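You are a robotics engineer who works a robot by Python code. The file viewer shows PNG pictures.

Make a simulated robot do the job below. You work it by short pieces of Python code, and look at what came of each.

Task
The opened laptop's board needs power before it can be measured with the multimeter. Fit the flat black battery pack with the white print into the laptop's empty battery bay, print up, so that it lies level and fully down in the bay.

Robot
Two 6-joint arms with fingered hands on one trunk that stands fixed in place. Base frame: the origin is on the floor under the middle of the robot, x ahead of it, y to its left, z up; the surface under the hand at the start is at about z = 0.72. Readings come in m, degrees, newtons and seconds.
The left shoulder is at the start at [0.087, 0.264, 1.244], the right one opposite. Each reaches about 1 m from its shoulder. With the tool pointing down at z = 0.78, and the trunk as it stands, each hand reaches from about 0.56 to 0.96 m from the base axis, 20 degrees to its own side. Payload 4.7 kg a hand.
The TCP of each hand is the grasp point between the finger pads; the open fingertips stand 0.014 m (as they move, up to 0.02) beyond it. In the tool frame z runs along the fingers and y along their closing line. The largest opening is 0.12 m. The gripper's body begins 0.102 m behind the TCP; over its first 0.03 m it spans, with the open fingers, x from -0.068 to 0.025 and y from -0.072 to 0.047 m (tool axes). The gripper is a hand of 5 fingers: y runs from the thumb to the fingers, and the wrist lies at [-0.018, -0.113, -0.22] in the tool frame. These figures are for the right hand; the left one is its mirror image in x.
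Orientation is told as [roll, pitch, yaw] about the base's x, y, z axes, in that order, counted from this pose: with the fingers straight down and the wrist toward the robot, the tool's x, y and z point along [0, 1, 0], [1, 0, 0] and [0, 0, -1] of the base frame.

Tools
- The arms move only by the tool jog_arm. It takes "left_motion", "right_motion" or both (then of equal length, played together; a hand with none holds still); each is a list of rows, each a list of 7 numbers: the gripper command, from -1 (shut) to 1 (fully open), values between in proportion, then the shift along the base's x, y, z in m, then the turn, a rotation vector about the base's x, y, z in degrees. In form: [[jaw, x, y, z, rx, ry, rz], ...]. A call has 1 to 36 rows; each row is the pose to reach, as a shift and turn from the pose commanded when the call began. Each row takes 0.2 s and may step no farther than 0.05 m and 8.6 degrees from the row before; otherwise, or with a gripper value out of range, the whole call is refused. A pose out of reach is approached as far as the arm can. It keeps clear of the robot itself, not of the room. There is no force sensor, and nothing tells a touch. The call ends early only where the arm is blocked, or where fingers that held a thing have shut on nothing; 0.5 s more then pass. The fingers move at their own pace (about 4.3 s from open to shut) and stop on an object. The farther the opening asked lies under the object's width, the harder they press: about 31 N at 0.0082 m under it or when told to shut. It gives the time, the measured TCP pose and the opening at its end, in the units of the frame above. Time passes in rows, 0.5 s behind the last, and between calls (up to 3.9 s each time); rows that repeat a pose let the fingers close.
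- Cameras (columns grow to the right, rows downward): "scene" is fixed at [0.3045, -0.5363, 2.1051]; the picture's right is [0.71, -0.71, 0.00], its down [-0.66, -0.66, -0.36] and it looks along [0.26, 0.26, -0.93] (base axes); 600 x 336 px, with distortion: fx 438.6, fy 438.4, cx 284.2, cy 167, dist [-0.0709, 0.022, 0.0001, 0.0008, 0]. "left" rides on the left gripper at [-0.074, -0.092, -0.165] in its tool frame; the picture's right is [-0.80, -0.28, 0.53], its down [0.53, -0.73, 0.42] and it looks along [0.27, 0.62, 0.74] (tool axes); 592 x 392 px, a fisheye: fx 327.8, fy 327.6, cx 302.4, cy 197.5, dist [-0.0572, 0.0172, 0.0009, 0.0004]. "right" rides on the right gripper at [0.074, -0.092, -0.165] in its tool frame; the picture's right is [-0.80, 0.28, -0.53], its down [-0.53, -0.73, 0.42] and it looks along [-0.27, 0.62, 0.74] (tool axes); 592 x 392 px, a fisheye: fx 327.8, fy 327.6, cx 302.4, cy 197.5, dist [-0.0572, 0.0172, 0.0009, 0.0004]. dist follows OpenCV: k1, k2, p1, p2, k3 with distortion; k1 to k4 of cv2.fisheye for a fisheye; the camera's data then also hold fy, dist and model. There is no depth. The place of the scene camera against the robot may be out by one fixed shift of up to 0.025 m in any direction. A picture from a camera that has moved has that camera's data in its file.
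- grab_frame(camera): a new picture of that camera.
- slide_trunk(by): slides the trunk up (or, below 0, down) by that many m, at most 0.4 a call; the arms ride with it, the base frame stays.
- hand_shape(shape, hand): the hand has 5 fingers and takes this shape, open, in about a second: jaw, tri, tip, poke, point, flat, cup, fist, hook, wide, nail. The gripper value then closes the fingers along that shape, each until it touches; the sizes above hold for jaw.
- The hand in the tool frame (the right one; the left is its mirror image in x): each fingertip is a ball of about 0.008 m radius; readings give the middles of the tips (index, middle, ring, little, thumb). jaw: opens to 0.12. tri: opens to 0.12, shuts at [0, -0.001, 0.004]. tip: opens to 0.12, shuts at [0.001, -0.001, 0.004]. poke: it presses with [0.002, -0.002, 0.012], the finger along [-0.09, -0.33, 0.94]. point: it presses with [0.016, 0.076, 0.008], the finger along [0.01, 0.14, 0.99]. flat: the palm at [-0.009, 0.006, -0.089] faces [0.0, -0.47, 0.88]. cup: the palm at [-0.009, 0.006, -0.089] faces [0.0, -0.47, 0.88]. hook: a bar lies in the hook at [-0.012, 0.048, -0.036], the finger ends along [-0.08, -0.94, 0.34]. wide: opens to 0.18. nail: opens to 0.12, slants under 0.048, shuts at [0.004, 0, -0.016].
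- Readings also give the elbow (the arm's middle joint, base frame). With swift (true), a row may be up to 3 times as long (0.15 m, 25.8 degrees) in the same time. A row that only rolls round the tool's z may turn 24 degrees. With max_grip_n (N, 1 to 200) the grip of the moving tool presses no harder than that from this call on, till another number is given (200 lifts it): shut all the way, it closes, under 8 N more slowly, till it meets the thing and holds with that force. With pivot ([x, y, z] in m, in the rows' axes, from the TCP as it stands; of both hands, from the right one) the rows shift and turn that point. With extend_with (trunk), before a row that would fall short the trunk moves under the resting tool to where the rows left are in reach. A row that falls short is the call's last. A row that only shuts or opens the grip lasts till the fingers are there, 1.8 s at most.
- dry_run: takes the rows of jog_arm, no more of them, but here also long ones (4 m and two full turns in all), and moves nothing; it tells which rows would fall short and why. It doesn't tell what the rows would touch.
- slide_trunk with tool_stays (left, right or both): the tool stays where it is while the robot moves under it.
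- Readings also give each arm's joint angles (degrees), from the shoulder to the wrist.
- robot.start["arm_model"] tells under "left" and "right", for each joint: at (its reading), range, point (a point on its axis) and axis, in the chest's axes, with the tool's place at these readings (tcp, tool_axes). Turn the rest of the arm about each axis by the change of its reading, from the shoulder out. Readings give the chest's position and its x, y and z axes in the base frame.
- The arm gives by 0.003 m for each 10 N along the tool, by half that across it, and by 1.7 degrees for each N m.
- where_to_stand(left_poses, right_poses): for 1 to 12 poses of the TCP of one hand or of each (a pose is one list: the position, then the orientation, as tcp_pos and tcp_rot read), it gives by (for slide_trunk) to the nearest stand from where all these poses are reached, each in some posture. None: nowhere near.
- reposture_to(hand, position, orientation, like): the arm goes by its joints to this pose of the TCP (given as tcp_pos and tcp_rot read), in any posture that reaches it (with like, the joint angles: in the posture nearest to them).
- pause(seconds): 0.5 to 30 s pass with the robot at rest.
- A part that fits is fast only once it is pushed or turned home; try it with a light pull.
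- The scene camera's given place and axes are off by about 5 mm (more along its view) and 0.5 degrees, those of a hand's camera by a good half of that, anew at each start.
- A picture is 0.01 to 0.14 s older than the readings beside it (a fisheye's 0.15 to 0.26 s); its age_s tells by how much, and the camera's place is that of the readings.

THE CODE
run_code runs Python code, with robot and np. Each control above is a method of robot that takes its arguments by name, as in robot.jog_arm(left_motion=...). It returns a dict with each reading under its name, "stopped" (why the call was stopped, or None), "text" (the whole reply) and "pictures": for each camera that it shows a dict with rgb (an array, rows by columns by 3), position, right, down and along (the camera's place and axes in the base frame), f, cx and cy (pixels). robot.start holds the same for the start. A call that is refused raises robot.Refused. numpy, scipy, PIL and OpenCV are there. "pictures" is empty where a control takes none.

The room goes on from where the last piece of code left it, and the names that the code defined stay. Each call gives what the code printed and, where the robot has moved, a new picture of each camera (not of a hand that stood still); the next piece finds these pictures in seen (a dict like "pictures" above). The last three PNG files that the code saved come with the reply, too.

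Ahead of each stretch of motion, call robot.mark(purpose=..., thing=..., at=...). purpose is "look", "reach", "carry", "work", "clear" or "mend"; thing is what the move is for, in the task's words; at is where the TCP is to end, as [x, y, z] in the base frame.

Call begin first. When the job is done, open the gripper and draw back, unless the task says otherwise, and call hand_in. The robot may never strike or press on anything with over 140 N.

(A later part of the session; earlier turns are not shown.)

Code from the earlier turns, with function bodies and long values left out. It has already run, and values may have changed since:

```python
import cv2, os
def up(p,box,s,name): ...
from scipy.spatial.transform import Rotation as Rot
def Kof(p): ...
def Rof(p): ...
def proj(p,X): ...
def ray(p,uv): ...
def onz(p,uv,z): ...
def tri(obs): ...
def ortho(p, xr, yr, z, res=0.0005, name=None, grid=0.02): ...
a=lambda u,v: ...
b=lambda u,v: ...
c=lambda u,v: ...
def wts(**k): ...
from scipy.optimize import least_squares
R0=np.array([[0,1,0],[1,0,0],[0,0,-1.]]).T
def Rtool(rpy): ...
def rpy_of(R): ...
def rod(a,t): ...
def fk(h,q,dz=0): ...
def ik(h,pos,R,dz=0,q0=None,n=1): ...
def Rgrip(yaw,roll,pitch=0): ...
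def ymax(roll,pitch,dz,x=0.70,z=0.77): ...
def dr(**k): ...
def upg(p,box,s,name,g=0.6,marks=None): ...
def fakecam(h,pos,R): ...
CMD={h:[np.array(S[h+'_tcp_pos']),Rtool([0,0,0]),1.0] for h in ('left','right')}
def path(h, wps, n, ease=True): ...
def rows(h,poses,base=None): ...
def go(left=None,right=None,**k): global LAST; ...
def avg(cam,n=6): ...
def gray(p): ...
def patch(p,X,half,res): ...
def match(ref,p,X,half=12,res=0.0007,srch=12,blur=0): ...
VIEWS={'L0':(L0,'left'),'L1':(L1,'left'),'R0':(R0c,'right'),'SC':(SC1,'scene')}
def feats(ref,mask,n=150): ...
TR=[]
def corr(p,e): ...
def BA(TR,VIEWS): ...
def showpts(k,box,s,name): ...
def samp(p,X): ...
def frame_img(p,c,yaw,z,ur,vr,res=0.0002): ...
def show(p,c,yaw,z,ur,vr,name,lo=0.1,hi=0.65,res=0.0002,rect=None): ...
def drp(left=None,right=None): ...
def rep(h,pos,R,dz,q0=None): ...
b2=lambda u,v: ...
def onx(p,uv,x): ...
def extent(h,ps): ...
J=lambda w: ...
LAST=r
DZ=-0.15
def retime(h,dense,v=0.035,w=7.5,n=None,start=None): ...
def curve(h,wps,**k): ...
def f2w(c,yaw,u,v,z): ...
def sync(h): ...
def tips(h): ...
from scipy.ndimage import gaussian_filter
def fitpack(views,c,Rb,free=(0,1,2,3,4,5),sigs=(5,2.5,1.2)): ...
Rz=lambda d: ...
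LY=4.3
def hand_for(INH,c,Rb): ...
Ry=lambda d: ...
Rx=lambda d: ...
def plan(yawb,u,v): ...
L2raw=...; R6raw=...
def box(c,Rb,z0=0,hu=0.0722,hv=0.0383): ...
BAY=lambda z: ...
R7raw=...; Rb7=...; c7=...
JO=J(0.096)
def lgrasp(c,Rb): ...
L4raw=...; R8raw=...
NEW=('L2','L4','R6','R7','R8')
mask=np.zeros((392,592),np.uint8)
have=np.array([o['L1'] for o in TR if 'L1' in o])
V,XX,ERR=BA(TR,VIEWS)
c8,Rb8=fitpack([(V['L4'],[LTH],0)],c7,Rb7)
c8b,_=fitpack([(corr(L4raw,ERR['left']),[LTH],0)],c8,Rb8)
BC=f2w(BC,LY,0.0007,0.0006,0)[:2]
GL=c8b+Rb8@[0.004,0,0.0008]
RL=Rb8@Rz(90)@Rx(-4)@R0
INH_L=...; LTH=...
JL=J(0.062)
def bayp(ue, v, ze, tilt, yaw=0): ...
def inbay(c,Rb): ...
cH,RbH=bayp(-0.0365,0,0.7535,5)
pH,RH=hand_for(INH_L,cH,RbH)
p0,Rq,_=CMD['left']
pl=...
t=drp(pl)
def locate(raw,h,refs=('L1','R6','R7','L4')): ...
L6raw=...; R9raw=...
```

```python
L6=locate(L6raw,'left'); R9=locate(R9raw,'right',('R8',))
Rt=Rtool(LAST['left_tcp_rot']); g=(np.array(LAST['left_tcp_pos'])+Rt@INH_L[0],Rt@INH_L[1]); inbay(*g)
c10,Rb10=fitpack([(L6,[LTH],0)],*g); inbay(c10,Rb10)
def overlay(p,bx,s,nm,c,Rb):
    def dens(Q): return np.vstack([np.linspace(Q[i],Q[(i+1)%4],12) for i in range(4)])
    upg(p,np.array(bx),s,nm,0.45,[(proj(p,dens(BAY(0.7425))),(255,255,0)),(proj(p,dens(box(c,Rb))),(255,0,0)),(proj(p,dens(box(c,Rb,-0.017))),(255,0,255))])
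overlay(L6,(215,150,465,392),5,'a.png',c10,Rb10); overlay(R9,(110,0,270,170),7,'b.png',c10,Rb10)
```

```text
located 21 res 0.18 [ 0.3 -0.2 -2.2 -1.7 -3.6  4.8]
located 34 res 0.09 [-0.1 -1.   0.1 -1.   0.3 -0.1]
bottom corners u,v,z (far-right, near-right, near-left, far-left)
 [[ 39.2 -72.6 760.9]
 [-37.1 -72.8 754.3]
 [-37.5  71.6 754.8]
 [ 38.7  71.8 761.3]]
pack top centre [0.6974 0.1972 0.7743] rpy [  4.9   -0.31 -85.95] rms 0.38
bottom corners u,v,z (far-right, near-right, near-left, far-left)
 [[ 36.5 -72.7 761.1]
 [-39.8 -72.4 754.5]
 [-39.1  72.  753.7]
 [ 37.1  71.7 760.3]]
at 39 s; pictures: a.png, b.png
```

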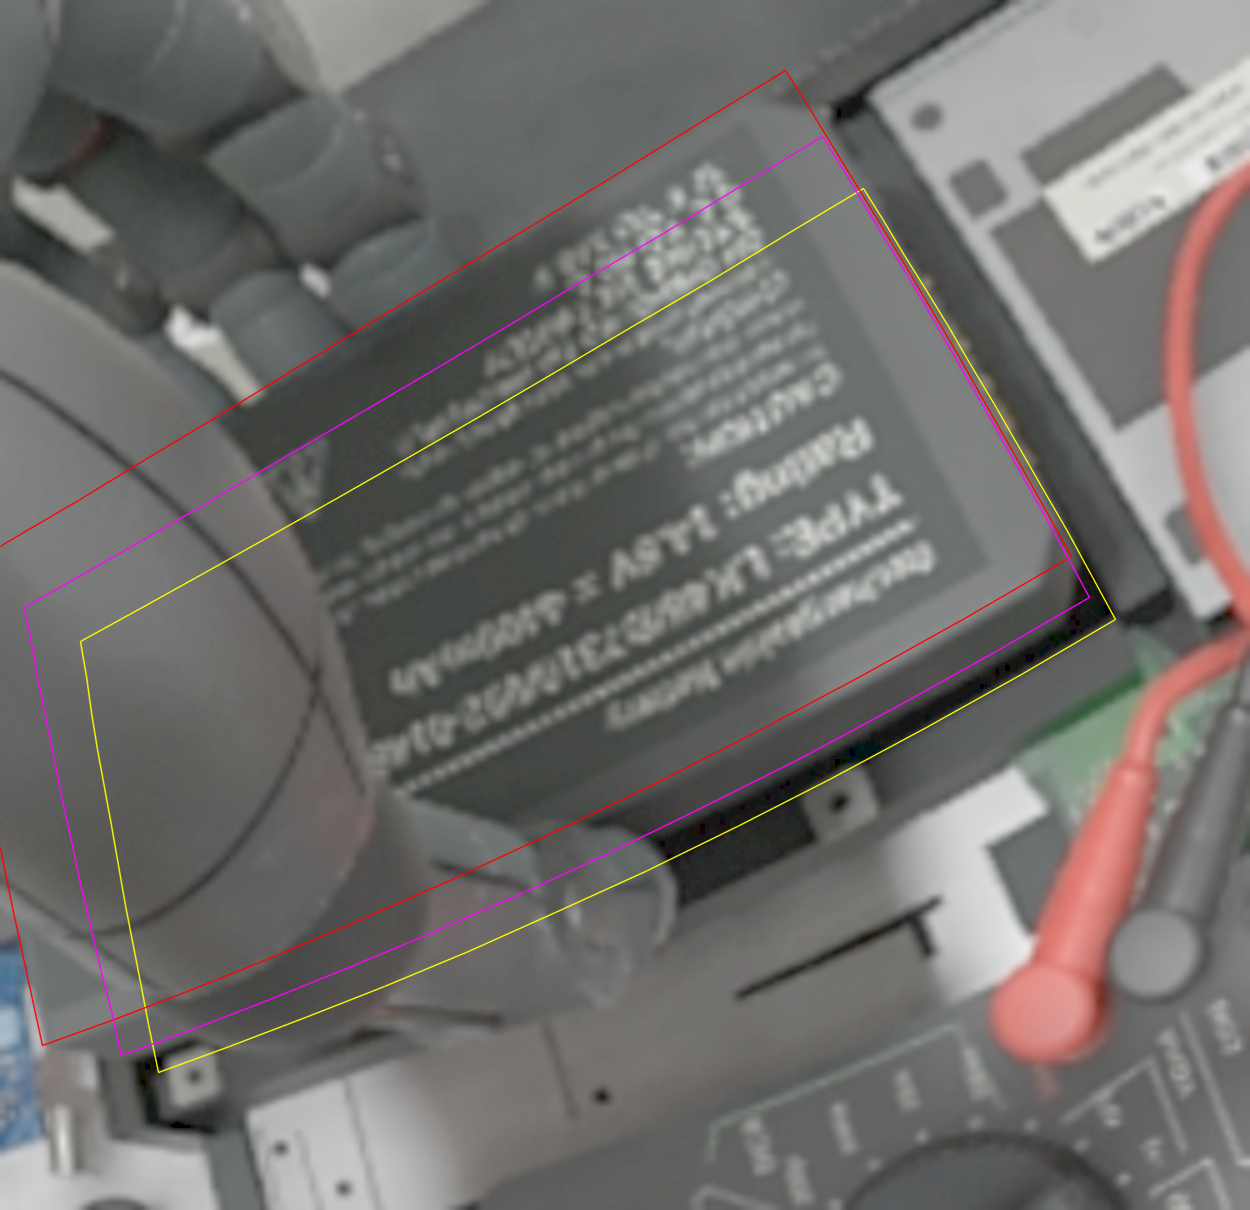

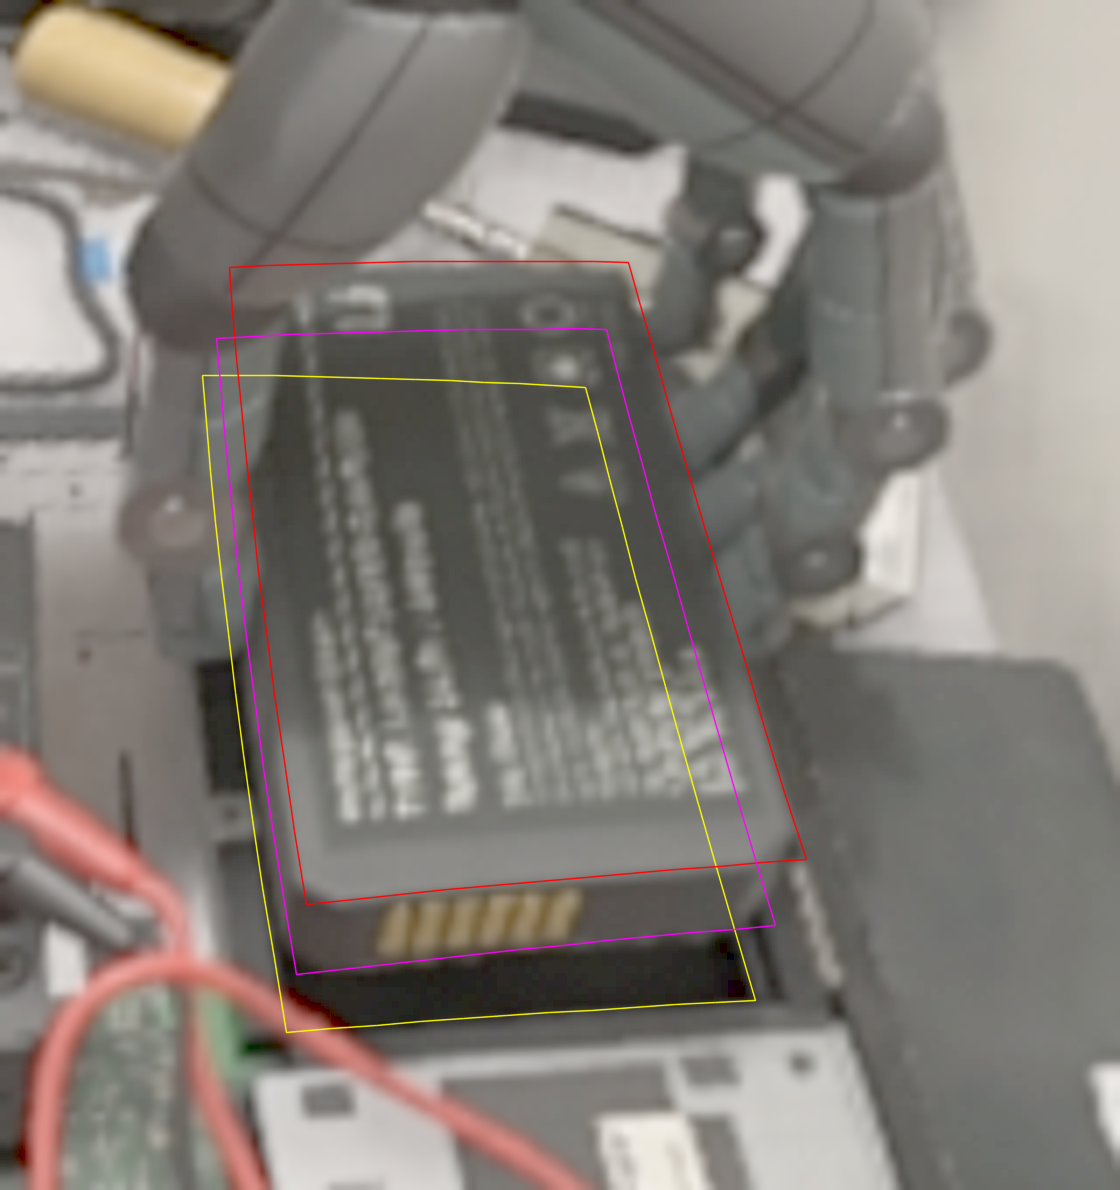

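```python
def addview(k,raw,h,p,refs):
    VIEWS[k]=(raw,h); V[k]=p
    for o,X in zip(TR,XX):
        best=None
        for kk in refs:
            if kk in o:
                m=match(V[kk],p,onz(V[kk],o[kk],X[2])[0],res=0.0005,srch=6)
                if m and (best is None or m[0]>best[0]): best=m
        if best and best[0]>0.88:o[k]=best[1]
addview('L6',L6raw,'left',L6,('L1','R6','L4')); addview('R9',R9raw,'right',R9,('R8',))
# more landmarks close to the bay, seen from the two present views
mask=np.zeros((392,592),np.uint8); mask[60:392,240:592]=255
cv2.fillPoly(mask,[np.array([(200,200),(375,150),(440,275),(355,325),(350,360),(200,360)],np.int32)],0)
for uv in feats(L6,mask,150):
    best=None
    for z in np.arange(0.728,0.765,0.005):
        m=match(L6,V['L1'],onz(L6,uv,z)[0],res=0.0005,srch=5,blur=0.8)
        if m and (best is None or m[0]>best[0]): best=m
    if best and best[0]>0.88:
        X,_=tri([(L6,uv),(V['L1'],best[1])]); o={'L6':uv}; X=onz(L6,uv,X[2])[0]
        for k in ('L0','L1','L4','R6','R7','R8','R9'):
            m=match(L6,V[k],X,res=0.0005,srch=5,blur=0.8)
            if m and m[0]>0.9:o[k]=m[1]
        if len(o)>3: TR.append(o)
print(len(TR),{k:sum(k in o for o in TR) for k in VIEWS})
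V,XX,ERR=BA(TR,VIEWS)
ROC=[(100,0),(185,0),(156,38),(145,75),(100,90)]
c10,Rb10=fitpack([(V['L6'],[LTH],0)],c10,Rb10); inbay(c10,Rb10)
c11,Rb11=fitpack([(V['L6'],[LTH],0),(V['R9'],[ROC],1.2)],c10,Rb10); inbay(c11,Rb11)
def prof(k,z,ur,vr,axis):
    im,us,vs=frame_img(V[k],BC,LY,z,ur,vr,0.0002); y=im.mean(1-axis); x=(us,vs)[axis]*1e3; d=np.gradient(gaussian_filter(y**2,1.5))
    return [(round(float(x[i]),1),int(d[i]*1e4)) for i in range(1,len(d)-1) if abs(d[i])>max(abs(d[i-1]),abs(d[i+1]),0.0012)]
for k,vr in (('L1',(-0.065,-0.045)),('L1',(0.02,0.05)),('L0',(-0.065,-0.03)),('R7',(-0.07,-0.055)),('L4',(0.06,0.072)),('R8',(-0.065,-0.05))):
    print('far',k,vr,prof(k,0.7425,(0.03,0.05),vr,0)); print('near',prof(k,0.7425,(-0.05,-0.03),vr if k!='L4' else (0.047,0.058),0))
for k in ('L1','L4','R7'): print('tab',k,prof(k,0.745,(-0.05,-0.032),(0.064,0.066),0))
for k in ('L1','L0','L4','R7','R8','R9'): print('right',k,prof(k,0.7425,(-0.01,0.02),(-0.08,-0.06),1))
for k in ('L1','L0','L4','R7'): print('left',k,prof(k,0.748,(-0.033,-0.02),(0.055,0.085),1))
```

```text
176 {'L0': 96, 'L1': 131, 'R0': 69, 'SC': 83, 'R1': 46, 'R2': 8, 'L2': 52, 'L4': 76, 'R6': 40, 'R7': 23, 'R8': 74, 'L6': 69, 'R9': 74}
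{'L0': 0.22, 'L1': 0.16, 'R0': 0.14, 'SC': 0.21, 'R1': 0.17, 'R2': 0.05, 'L2': 0.25, 'L4': 0.16, 'R6': 0.14, 'R7': 0.15, 'R8': 0.11, 'L6': 0.22, 'R9': 0.1}
[[ 0.0009  0.0007 -0.0013  0.0049 -0.0044  0.0059]
 [ 0.0006  0.0015 -0.0008 -0.0025 -0.0037  0.0019]
 [ 0.0092 -0.0004  0.0118  0.0013 -0.0049  0.0035]
 [ 0.0002 -0.0003  0.0013 -0.0008  0.0003 -0.0008]
 [-0.0001  0.0003  0.0007  0.0013 -0.0005 -0.0011]
 [-0.0003 -0.      0.0001  0.0006  0.     -0.0004]
 [ 0.     -0.      0.      0.     -0.0001  0.    ]
 [ 0.0008  0.0011  0.0003  0.0009 -0.0011  0.0006]
 [-0.0001  0.0002 -0.0002  0.0002  0.     -0.0001]
 [ 0.0001  0.0007 -0.0006 -0.0003  0.0002 -0.0004]
 [-0.0006 -0.0002 -0.0002  0.0005  0.0011  0.0005]
 [-0.0005  0.0008  0.0011  0.0003 -0.0002  0.0004]
 [ 0.0003 -0.0007 -0.0012 -0.0006  0.0004  0.    ]
 [-0.     -0.0005 -0.0001 -0.0007  0.0004 -0.0003]
 [ 0.0004 -0.0004 -0.0012 -0.0005 -0.0012  0.0021]
 [-0.0002 -0.0008  0.     -0.0008  0.0003 -0.0001]]
pack top centre [0.6973 0.1978 0.774 ] rpy [  4.83  -0.19 -85.86] rms 0.38
bottom corners u,v,z (far-right, near-right, near-left, far-left)
 [[ 36.5 -72.  760.5]
 [-39.7 -71.8 754.1]
 [-39.3  72.6 753.6]
 [ 36.9  72.4 760. ]]
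pack top centre [0.6968 0.1976 0.7746] rpy [  4.43  -0.73 -86.  ] rms 0.44
bottom corners u,v,z (far-right, near-right, near-left, far-left)
 [[ 35.7 -72.4 761.5]
 [-40.6 -72.1 755.6]
 [-39.8  72.3 753.8]
 [ 36.5  72.  759.7]]
far L1 (-0.065, -0.045) [(35.2, -47), (39.4, 52), (42.2, -48), (45.0, 57)]
near [(-48.2, -145), (-40.0, -21)]
far L1 (0.02, 0.05) [(34.8, -73), (39.0, 66), (41.8, -59), (45.4, 94), (48.2, -27)]
near [(-49.0, -542), (-46.2, 27), (-40.2, -35)]
far L0 (-0.065, -0.03) [(36.6, -71), (39.6, 58), (42.2, -51), (45.2, 62), (49.6, 22)]
near [(-48.0, -372), (-42.4, 12), (-39.2, -90)]
far R7 (-0.07, -0.055) [(34.2, -33), (40.2, 94), (42.2, -92), (45.4, 57)]
near [(-47.2, -421), (-46.0, 42), (-39.8, -41)]
far L4 (0.06, 0.072) [(34.6, -44), (39.4, 92), (41.6, -81), (44.2, 50), (48.0, -56)]
near [(-47.6, -899), (-45.6, 32), (-40.2, -55)]
far R8 (-0.065, -0.05) [(33.4, -13), (39.4, 28), (42.0, -33), (45.0, 22), (49.6, 22)]
near [(-49.2, -245), (-40.0, -39)]
tab L1 [(-49.2, -649), (-46.8, 317), (-42.8, 161), (-39.2, -411), (-36.4, 16)]
tab L4 [(-49.6, 12), (-47.8, -1088), (-46.2, 524), (-43.4, 153), (-41.2, 114), (-39.2, -705), (-37.2, 29)]
tab R7 [(-49.8, -41), (-48.6, 163), (-46.4, 269), (-43.6, -108), (-41.8, 114), (-39.0, -364)]
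right L1 [(-79.6, 40), (-73.6, -102), (-68.2, 38)]
right L0 [(-79.6, -31), (-78.4, 23), (-75.0, -34)]
right L4 [(-79.6, 22), (-73.4, -94), (-65.6, 19)]
right R7 [(-74.8, -162)]
right R8 [(-79.6, -53), (-74.8, -64)]
right R9 [(-79.6, -84), (-74.8, -71), (-61.4, 81)]
left L1 [(76.4, 12), (80.0, -50), (82.6, 329)]
left L0 [(66.8, -65), (75.0, 70), (82.4, 139)]
left L4 [(80.4, -102), (82.8, 295)]
left R7 [(55.4, -23), (61.0, -76), (75.6, 108), (79.4, -22), (81.8, 67)]
at 39 s; pictures: none, as the robot has not moved
```

```python
sync('left')
cN=(c10+c11)/2; RbN=Rot.from_matrix([Rb10,Rb11]).mean().as_matrix()
p0,Rq,_=CMD['left']; INH_L=(Rq.T@(cN-p0),Rq.T@RbN)
pl=[[*hand_for(INH_L,*bayp(ue,v,ze,5)),JL] for ue,v,ze in ((-0.0385,0.0006,0.7525),(-0.0374,0.001,0.749),(-0.0372,0.001,0.7455),(-0.0373,0.001,0.7425),(-0.0376,0.001,0.740),(-0.0379,0.001,0.7385))]
print(np.round(rows('left',pl),4)); t=drp(pl); print(t)
robot.mark(purpose='carry',thing='the flat black battery pack',at=list(map(float,pl[-1][0])))
def measure(g,occ=None,roc=None):
    global Lc,Rc
    Lc=locate(avg('left'),'left',('L6',)); Rc=locate(avg('right'),'right',('R9',))
    a_=fitpack([(Lc,[occ or LTH],0)],*g); inbay(*a_)
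    b_=fitpack([(Lc,[occ or LTH],0),(Rc,roc or [ROC],1.2)],*a_); inbay(*b_)
    return a_,b_
if t.startswith('every'):
    r=go(left=pl); print(r['left_fingertips'])
    ROC=[(100,0),(185,0),(156,50),(143,90),(100,100)]
    mA,mB=measure(bayp(-0.0379,0.001,0.7385,5))
    upg(Lc,np.array((215,150,465,392)),5,'a.png',0.45); upg(Rc,np.array((110,10,270,170)),7,'b.png',0.45)
```

```text
[[ 0.0333  0.0012  0.0004 -0.0016  0.4874 -0.3379  0.2323]
 [ 0.0333  0.0023  0.0009 -0.0051  0.4874 -0.3379  0.2323]
 [ 0.0333  0.0025  0.0009 -0.0086  0.4874 -0.3379  0.2323]
 [ 0.0333  0.0024  0.0009 -0.0116  0.4874 -0.3379  0.2323]
 [ 0.0333  0.0021  0.0009 -0.0141  0.4874 -0.3379  0.2323]
 [ 0.0333  0.0018  0.0009 -0.0156  0.4874 -0.3379  0.2323]]
every row is in reach
left cmd [0.6997 0.193  0.7587] [-2.8 -5.3  3.4] got [0.7, 0.1926, 0.7604] [-3.0, -5.1, 3.0] gap 0.0687 q [32.6, 3.4, 0.0, 109.0, -0.7, -98.2, 13.2]
stopped None t 40.5
[[-0.0066, 0.0444, 0.0045], [0.013, 0.0442, 0.0052], [0.0322, 0.0451, 0.0001], [0.0509, 0.0398, -0.0143], [0.0013, -0.0459, 0.0041]]
located 51 res 0.11 [ 0.3  0.9 -1.6  0.8  3.5 -1.2]
located 65 res 0.06 [-0.1 -0.6  0.  -1.1  0.3 -0.5]
pack top centre [0.6988 0.1991 0.7618] rpy [  4.46  -0.83 -86.96] rms 0.38
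bottom corners u,v,z (far-right, near-right, near-left, far-left)
 [[ 36.6 -71.7 748.9]
 [-39.7 -70.1 743. ]
 [-36.5  74.3 740.9]
 [ 39.8  72.7 746.8]]
pack top centre [0.6982 0.1989 0.7626] rpy [  4.09  -0.77 -86.83] rms 0.44
bottom corners u,v,z (far-right, near-right, near-left, far-left)
 [[ 36.1 -71.7 749.3]
 [-40.2 -70.3 743.9]
 [-37.4  74.1 741.9]
 [ 38.9  72.6 747.4]]
at 41 s; pictures: scene, left, a.png, b.png
```

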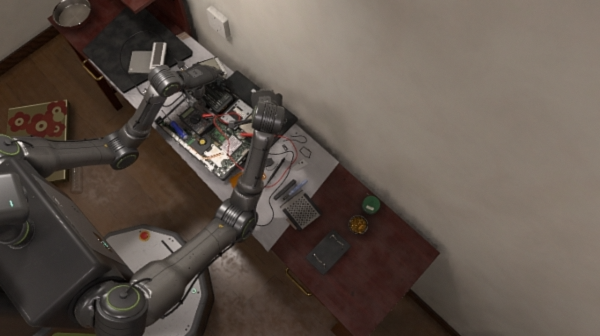

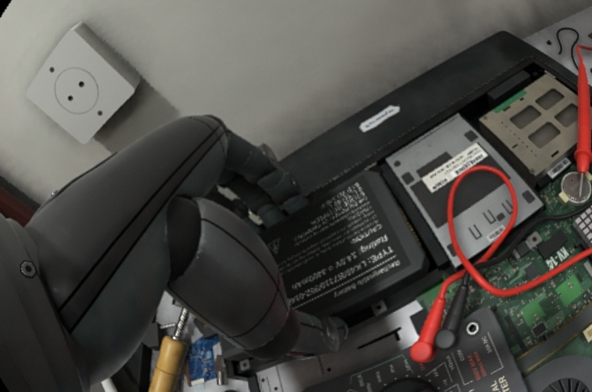

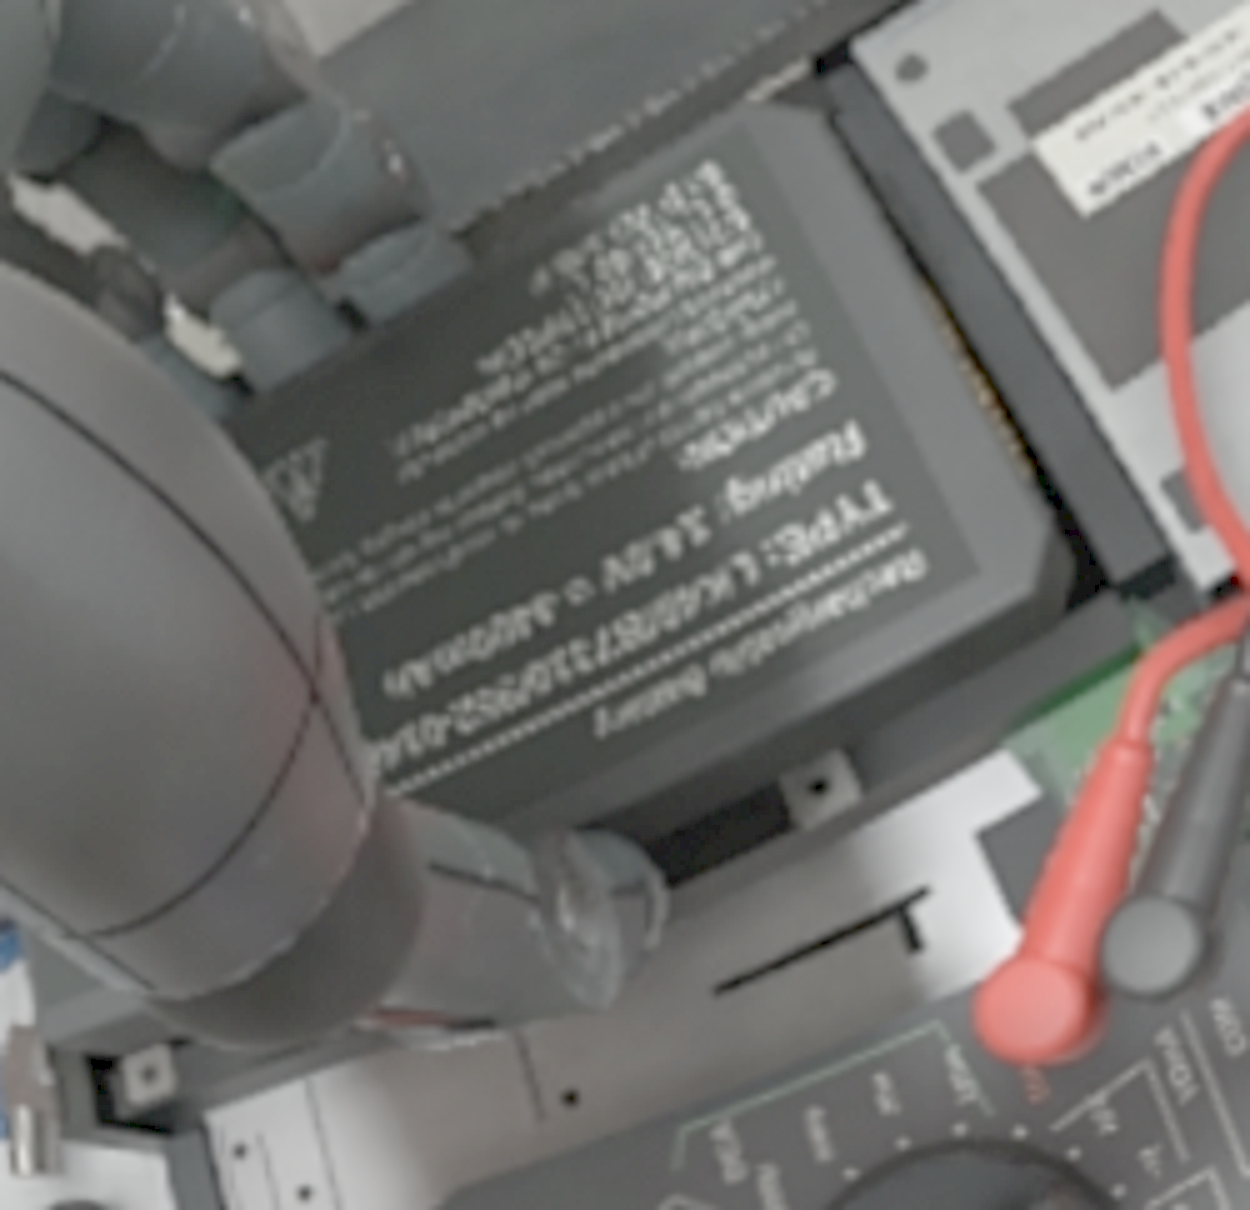

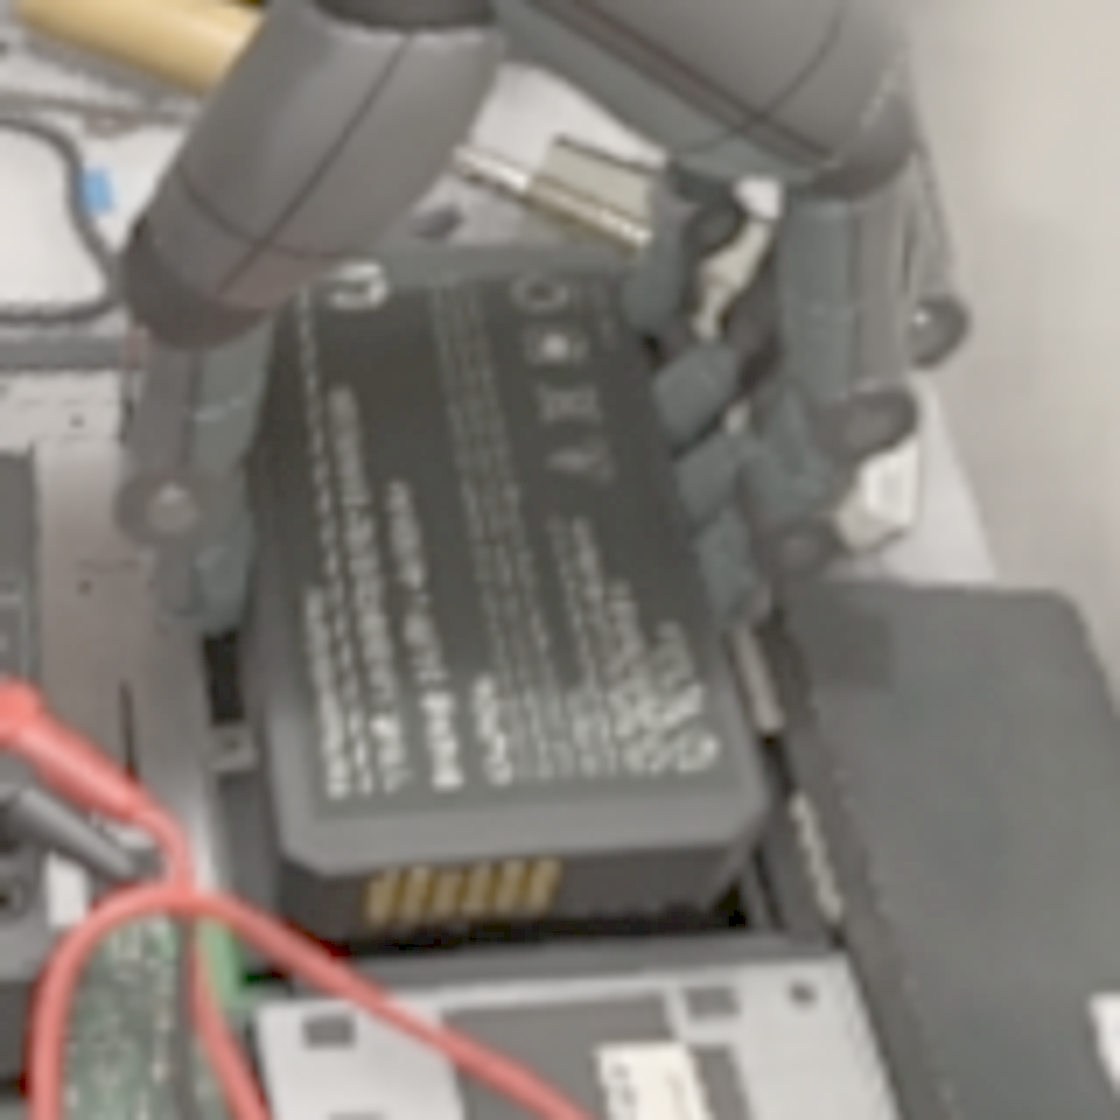

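```python
A_=V['L6']; D=Rof(Lc).T@Rof(A_); print('hand turn',Rot.from_matrix(D).as_rotvec(degrees=True))
cp=Lc['position']+D@(c10-A_['position']); print('pack if rigid in hand'); inbay(cp,D@Rb10)
print('in-hand change',(mA[0]-cp)*1e3,Rot.from_matrix(mA[1]@(D@Rb10).T).as_rotvec(degrees=True))
print(((tips('left')-[*BC,0])@Rz(LY)*1e3).round(1))
show(Lc,BC,LY,0.743,(-0.06,0.0),(-0.09,0.09),'a.png',0.05,0.45,res=0.00012)
upg(Rc,np.array((130,90,230,165)),12,'b.png',0.4)
upg(Lc,np.array((215,325,295,392)),12,'c.png',0.4,[(proj(Lc,box(*mA,0)[2:3]),(255,0,0)),(proj(Lc,box(*mA,-0.017)[2:3]),(255,0,255)),(proj(Lc,f2w(BC,LY,-0.04,0.0752,0.743)),(255,255,0))])
```

```text
hand turn [ 0.5349 -0.1047 -0.1062]
pack if rigid in hand
bottom corners u,v,z (far-right, near-right, near-left, far-left)
 [[ 38.  -71.4 747.5]
 [-38.2 -71.  740.9]
 [-37.6  73.4 741.8]
 [ 38.6  73.  748.4]]
in-hand change [-0.0447  0.6667  0.2537] [-1.1901  0.4425 -0.9951]
[[ 43.9 -12.9 760.2]
 [ 44.3   6.7 758.5]
 [ 45.3  26.1 762.6]
 [ 39.2  45.7 775.5]
 [-45.8  -2.9 752.2]]
at 41 s; pictures: a.png, b.png, c.png
```

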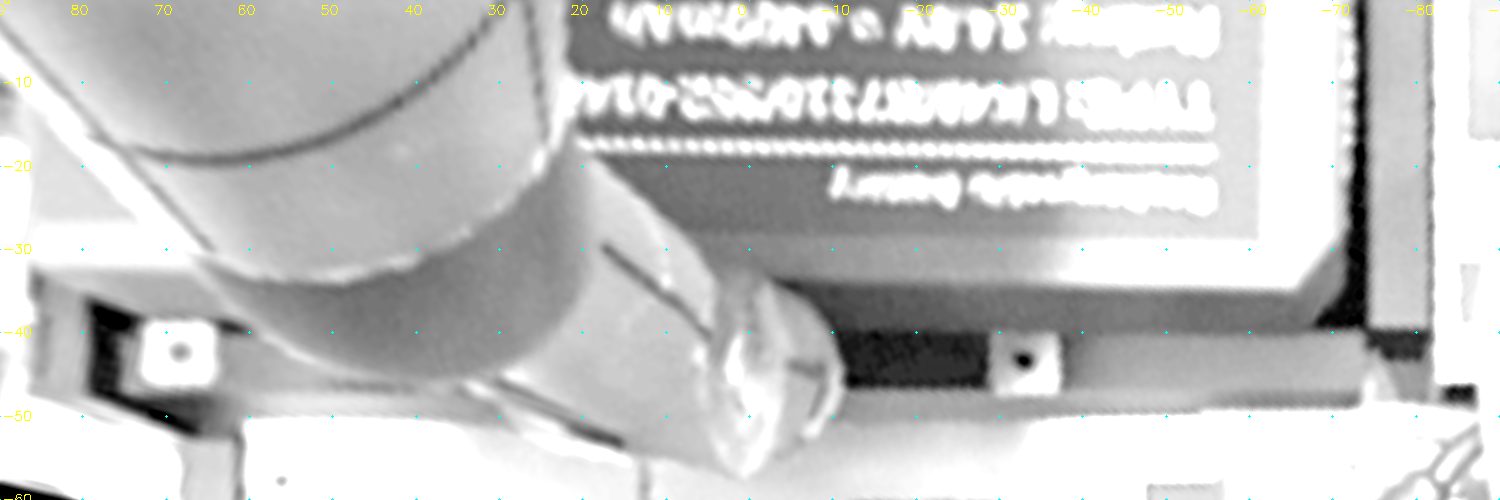

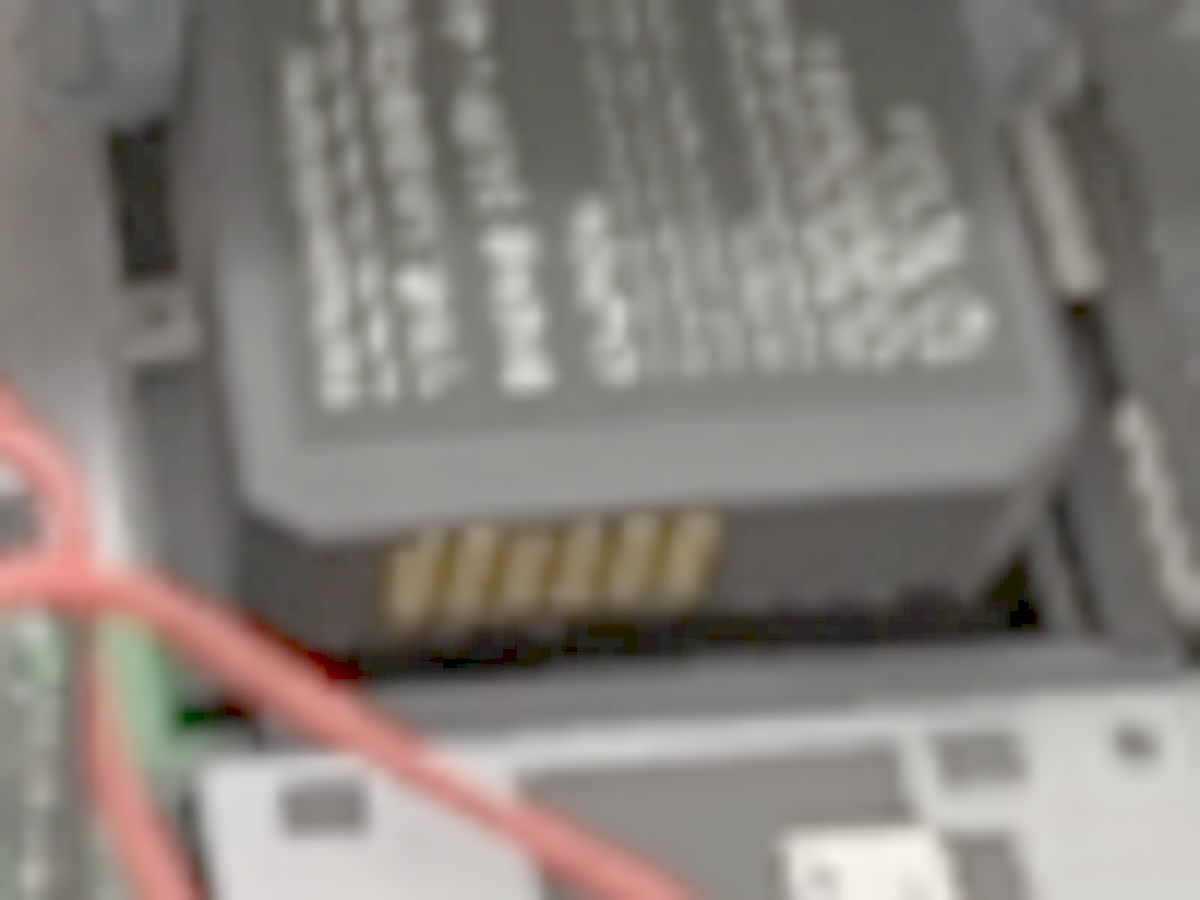

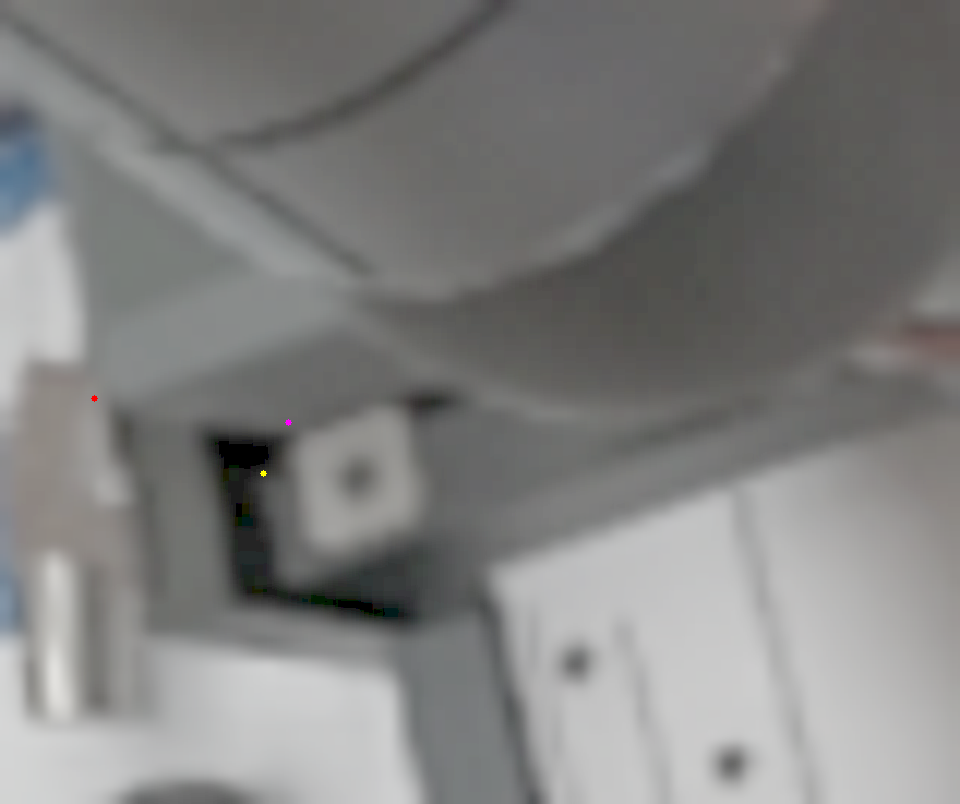

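```python
def nudge(du,dv,dz,rv,n=2,j=None):
    p0,Rq,j0=CMD['left']; d=Rz(LY)@np.array([du,dv,dz])*1e-3; w=Rz(LY)@np.array(rv,float)
    return [[p0+d*k/n,Rot.from_rotvec(w*k/n,degrees=True).as_matrix()@Rq,j0 if j is None else j] for k in range(1,n+1)]
pl=nudge(0.3,-0.3,2.0,(0.5,0,1.0))
robot.mark(purpose='carry',thing='the flat black battery pack',at=list(map(float,pl[-1][0])))
r=go(left=pl); print(r['left_fingertips'])
mA,mB=measure(mA)
print(((tips('left')-[*BC,0])@Rz(LY)*1e3).round(1))
show(Lc,BC,LY,0.743,(-0.06,0.0),(-0.09,0.09),'a.png',0.05,0.45,res=0.00012)
upg(Rc,np.array((130,90,230,165)),12,'b.png',0.4)
```

```text
left cmd [0.7    0.1927 0.7607] [-2.3 -5.3  4.3] got [0.7, 0.1926, 0.76] [-2.6, -4.8, 4.1] gap 0.0683 q [32.8, 2.8, 0.0, 109.0, -2.2, -98.6, 13.3]
stopped None t 41.5
[[-0.0066, 0.0444, 0.0045], [0.013, 0.0442, 0.0052], [0.0322, 0.0451, 0.0001], [0.0509, 0.0398, -0.0143], [0.0013, -0.0459, 0.0041]]
located 50 res 0.11 [ 0.8  0.4 -0.4  2.5  0.6 -2.2]
located 65 res 0.05 [-0.2 -0.5 -0.1 -1.1  0.5 -0.4]
pack top centre [0.6989 0.1989 0.7611] rpy [  4.46   0.81 -85.73] rms 0.37
bottom corners u,v,z (far-right, near-right, near-left, far-left)
 [[ 38.3 -70.6 746.1]
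 [-38.  -70.5 740.1]
 [-37.9  73.9 742.2]
 [ 38.4  73.7 748.1]]
pack top centre [0.6983 0.1987 0.7619] rpy [  3.93   0.46 -85.85] rms 0.44
bottom corners u,v,z (far-right, near-right, near-left, far-left)
 [[ 37.4 -71.  747. ]
 [-38.9 -70.8 741.8]
 [-38.5  73.6 742.9]
 [ 37.8  73.4 748.2]]
[[ 44.  -12.  759.5]
 [ 44.    7.6 757.9]
 [ 44.7  27.  762.2]
 [ 38.3  46.3 775.3]
 [-45.9  -3.8 752. ]]
at 41 s; pictures: scene, a.png, b.png
```

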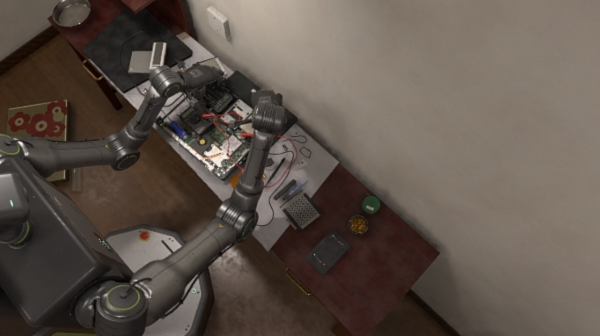

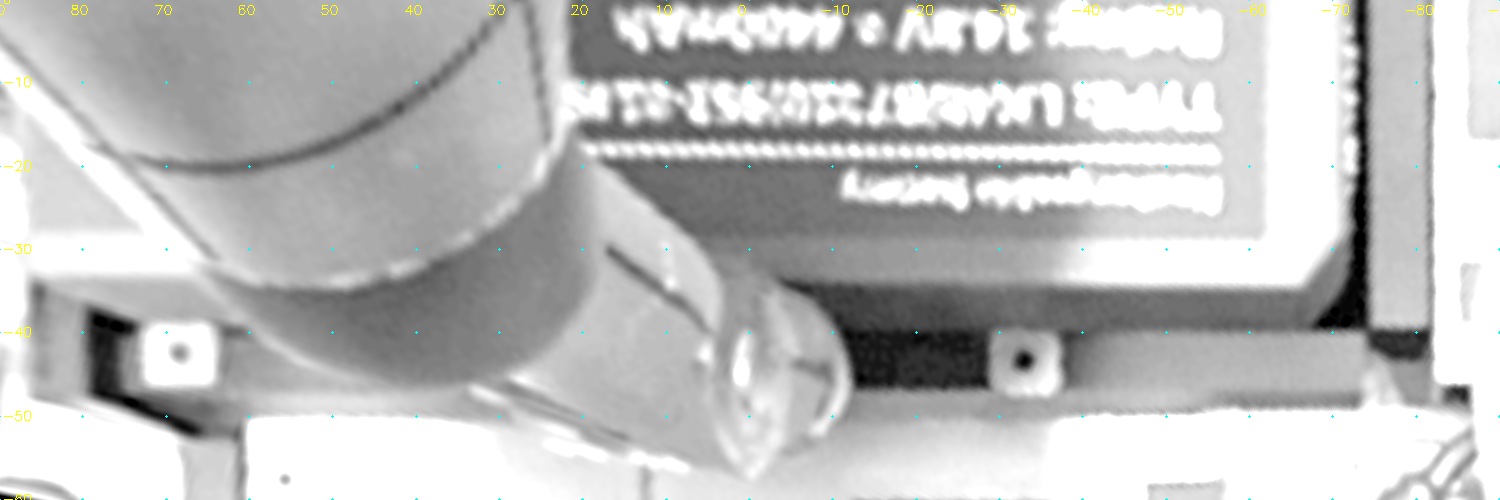

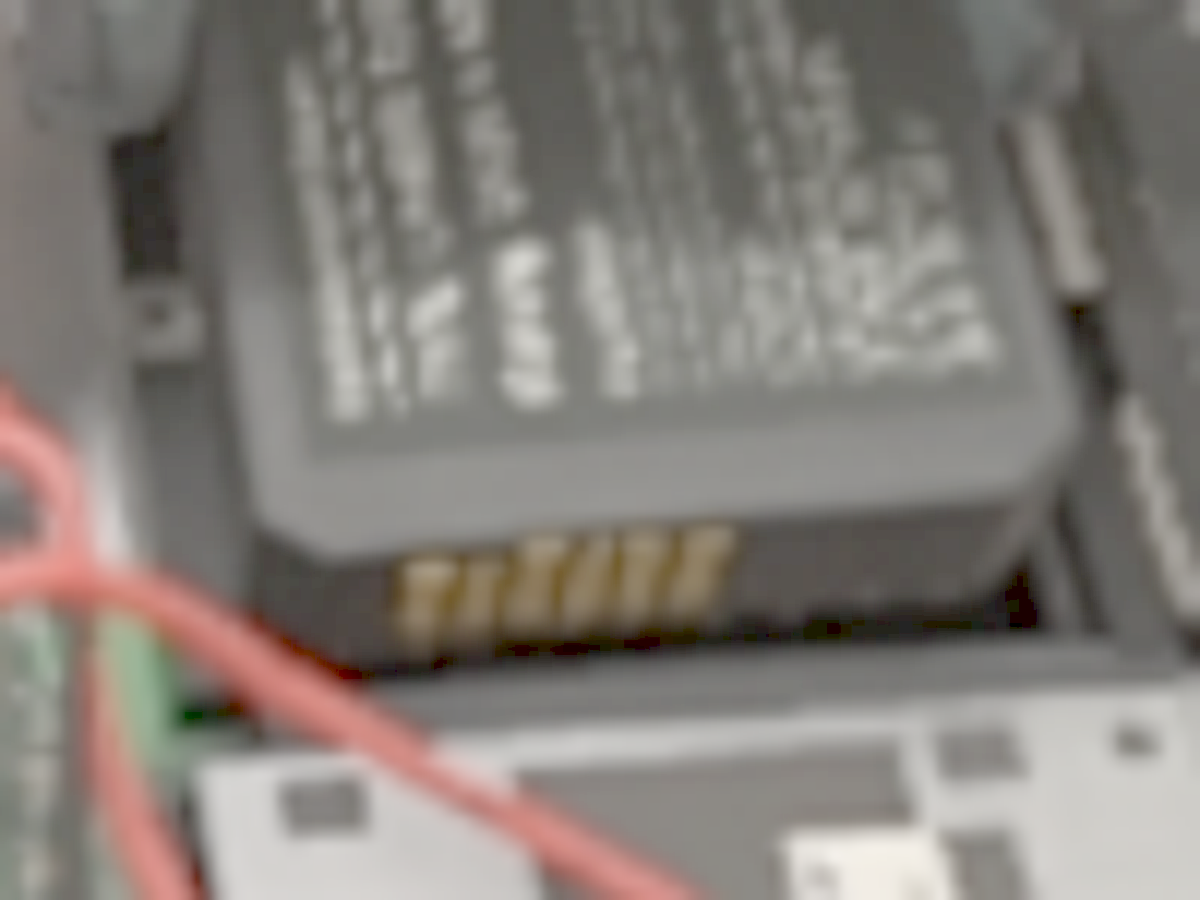

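```python
p0,Rq,_=CMD['left']
robot.mark(purpose='clear',thing='the flat black battery pack',at=list(map(float,p0)))
r=go(left=[[p0,Rq,J(0.078)],[p0,Rq,J(0.090)]]); print(r['left_fingertips'])
LTH2=[(0,220),(100,160),(215,112),(275,150),(312,190),(290,225),(275,238),(298,305),(352,322),(353,360),(300,368),(240,362),(200,392),(0,392)]
mA,mB=measure(bayp(-0.0383,0.001,0.7325,0),LTH2)
upg(Lc,np.array((215,150,465,392)),5,'a.png',0.45); upg(Rc,np.array((110,10,270,170)),7,'b.png',0.45)
```

```text
left cmd [0.7    0.1927 0.7607] [-2.3 -5.3  4.3] got [0.6987, 0.1918, 0.7609] [-2.6, -5.3, 4.2] gap 0.0903 q [32.5, 2.5, 0.0, 109.1, -2.6, -98.1, 13.2]
stopped None t 43.2
[[-0.0071, 0.0538, 0.005], [0.013, 0.0526, 0.0054], [0.0328, 0.0538, 0.0005], [0.0503, 0.0549, -0.0157], [0.0002, -0.0548, 0.0038]]
located 50 res 0.12 [ 1.   0.1 -0.3  1.   1.3 -1.1]
located 64 res 0.06 [-1.3  1.1  0.6  0.4 -0.  -1.5]
pack top centre [0.7015 0.1987 0.7471] rpy [ -0.01   0.07 -85.11] rms 0.35
bottom corners u,v,z (far-right, near-right, near-left, far-left)
 [[ 40.4 -70.9 730. ]
 [-36.1 -71.7 730. ]
 [-37.5  72.7 730.2]
 [ 38.9  73.5 730.2]]
pack top centre [0.7013 0.1985 0.7474] rpy [ -0.2   -0.01 -85.09] rms 0.42
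bottom corners u,v,z (far-right, near-right, near-left, far-left)
 [[ 40.1 -71.  730.3]
 [-36.4 -71.8 730.6]
 [-37.9  72.6 730.5]
 [ 38.6  73.4 730.3]]
at 43 s; pictures: scene, left, a.png, b.png
```

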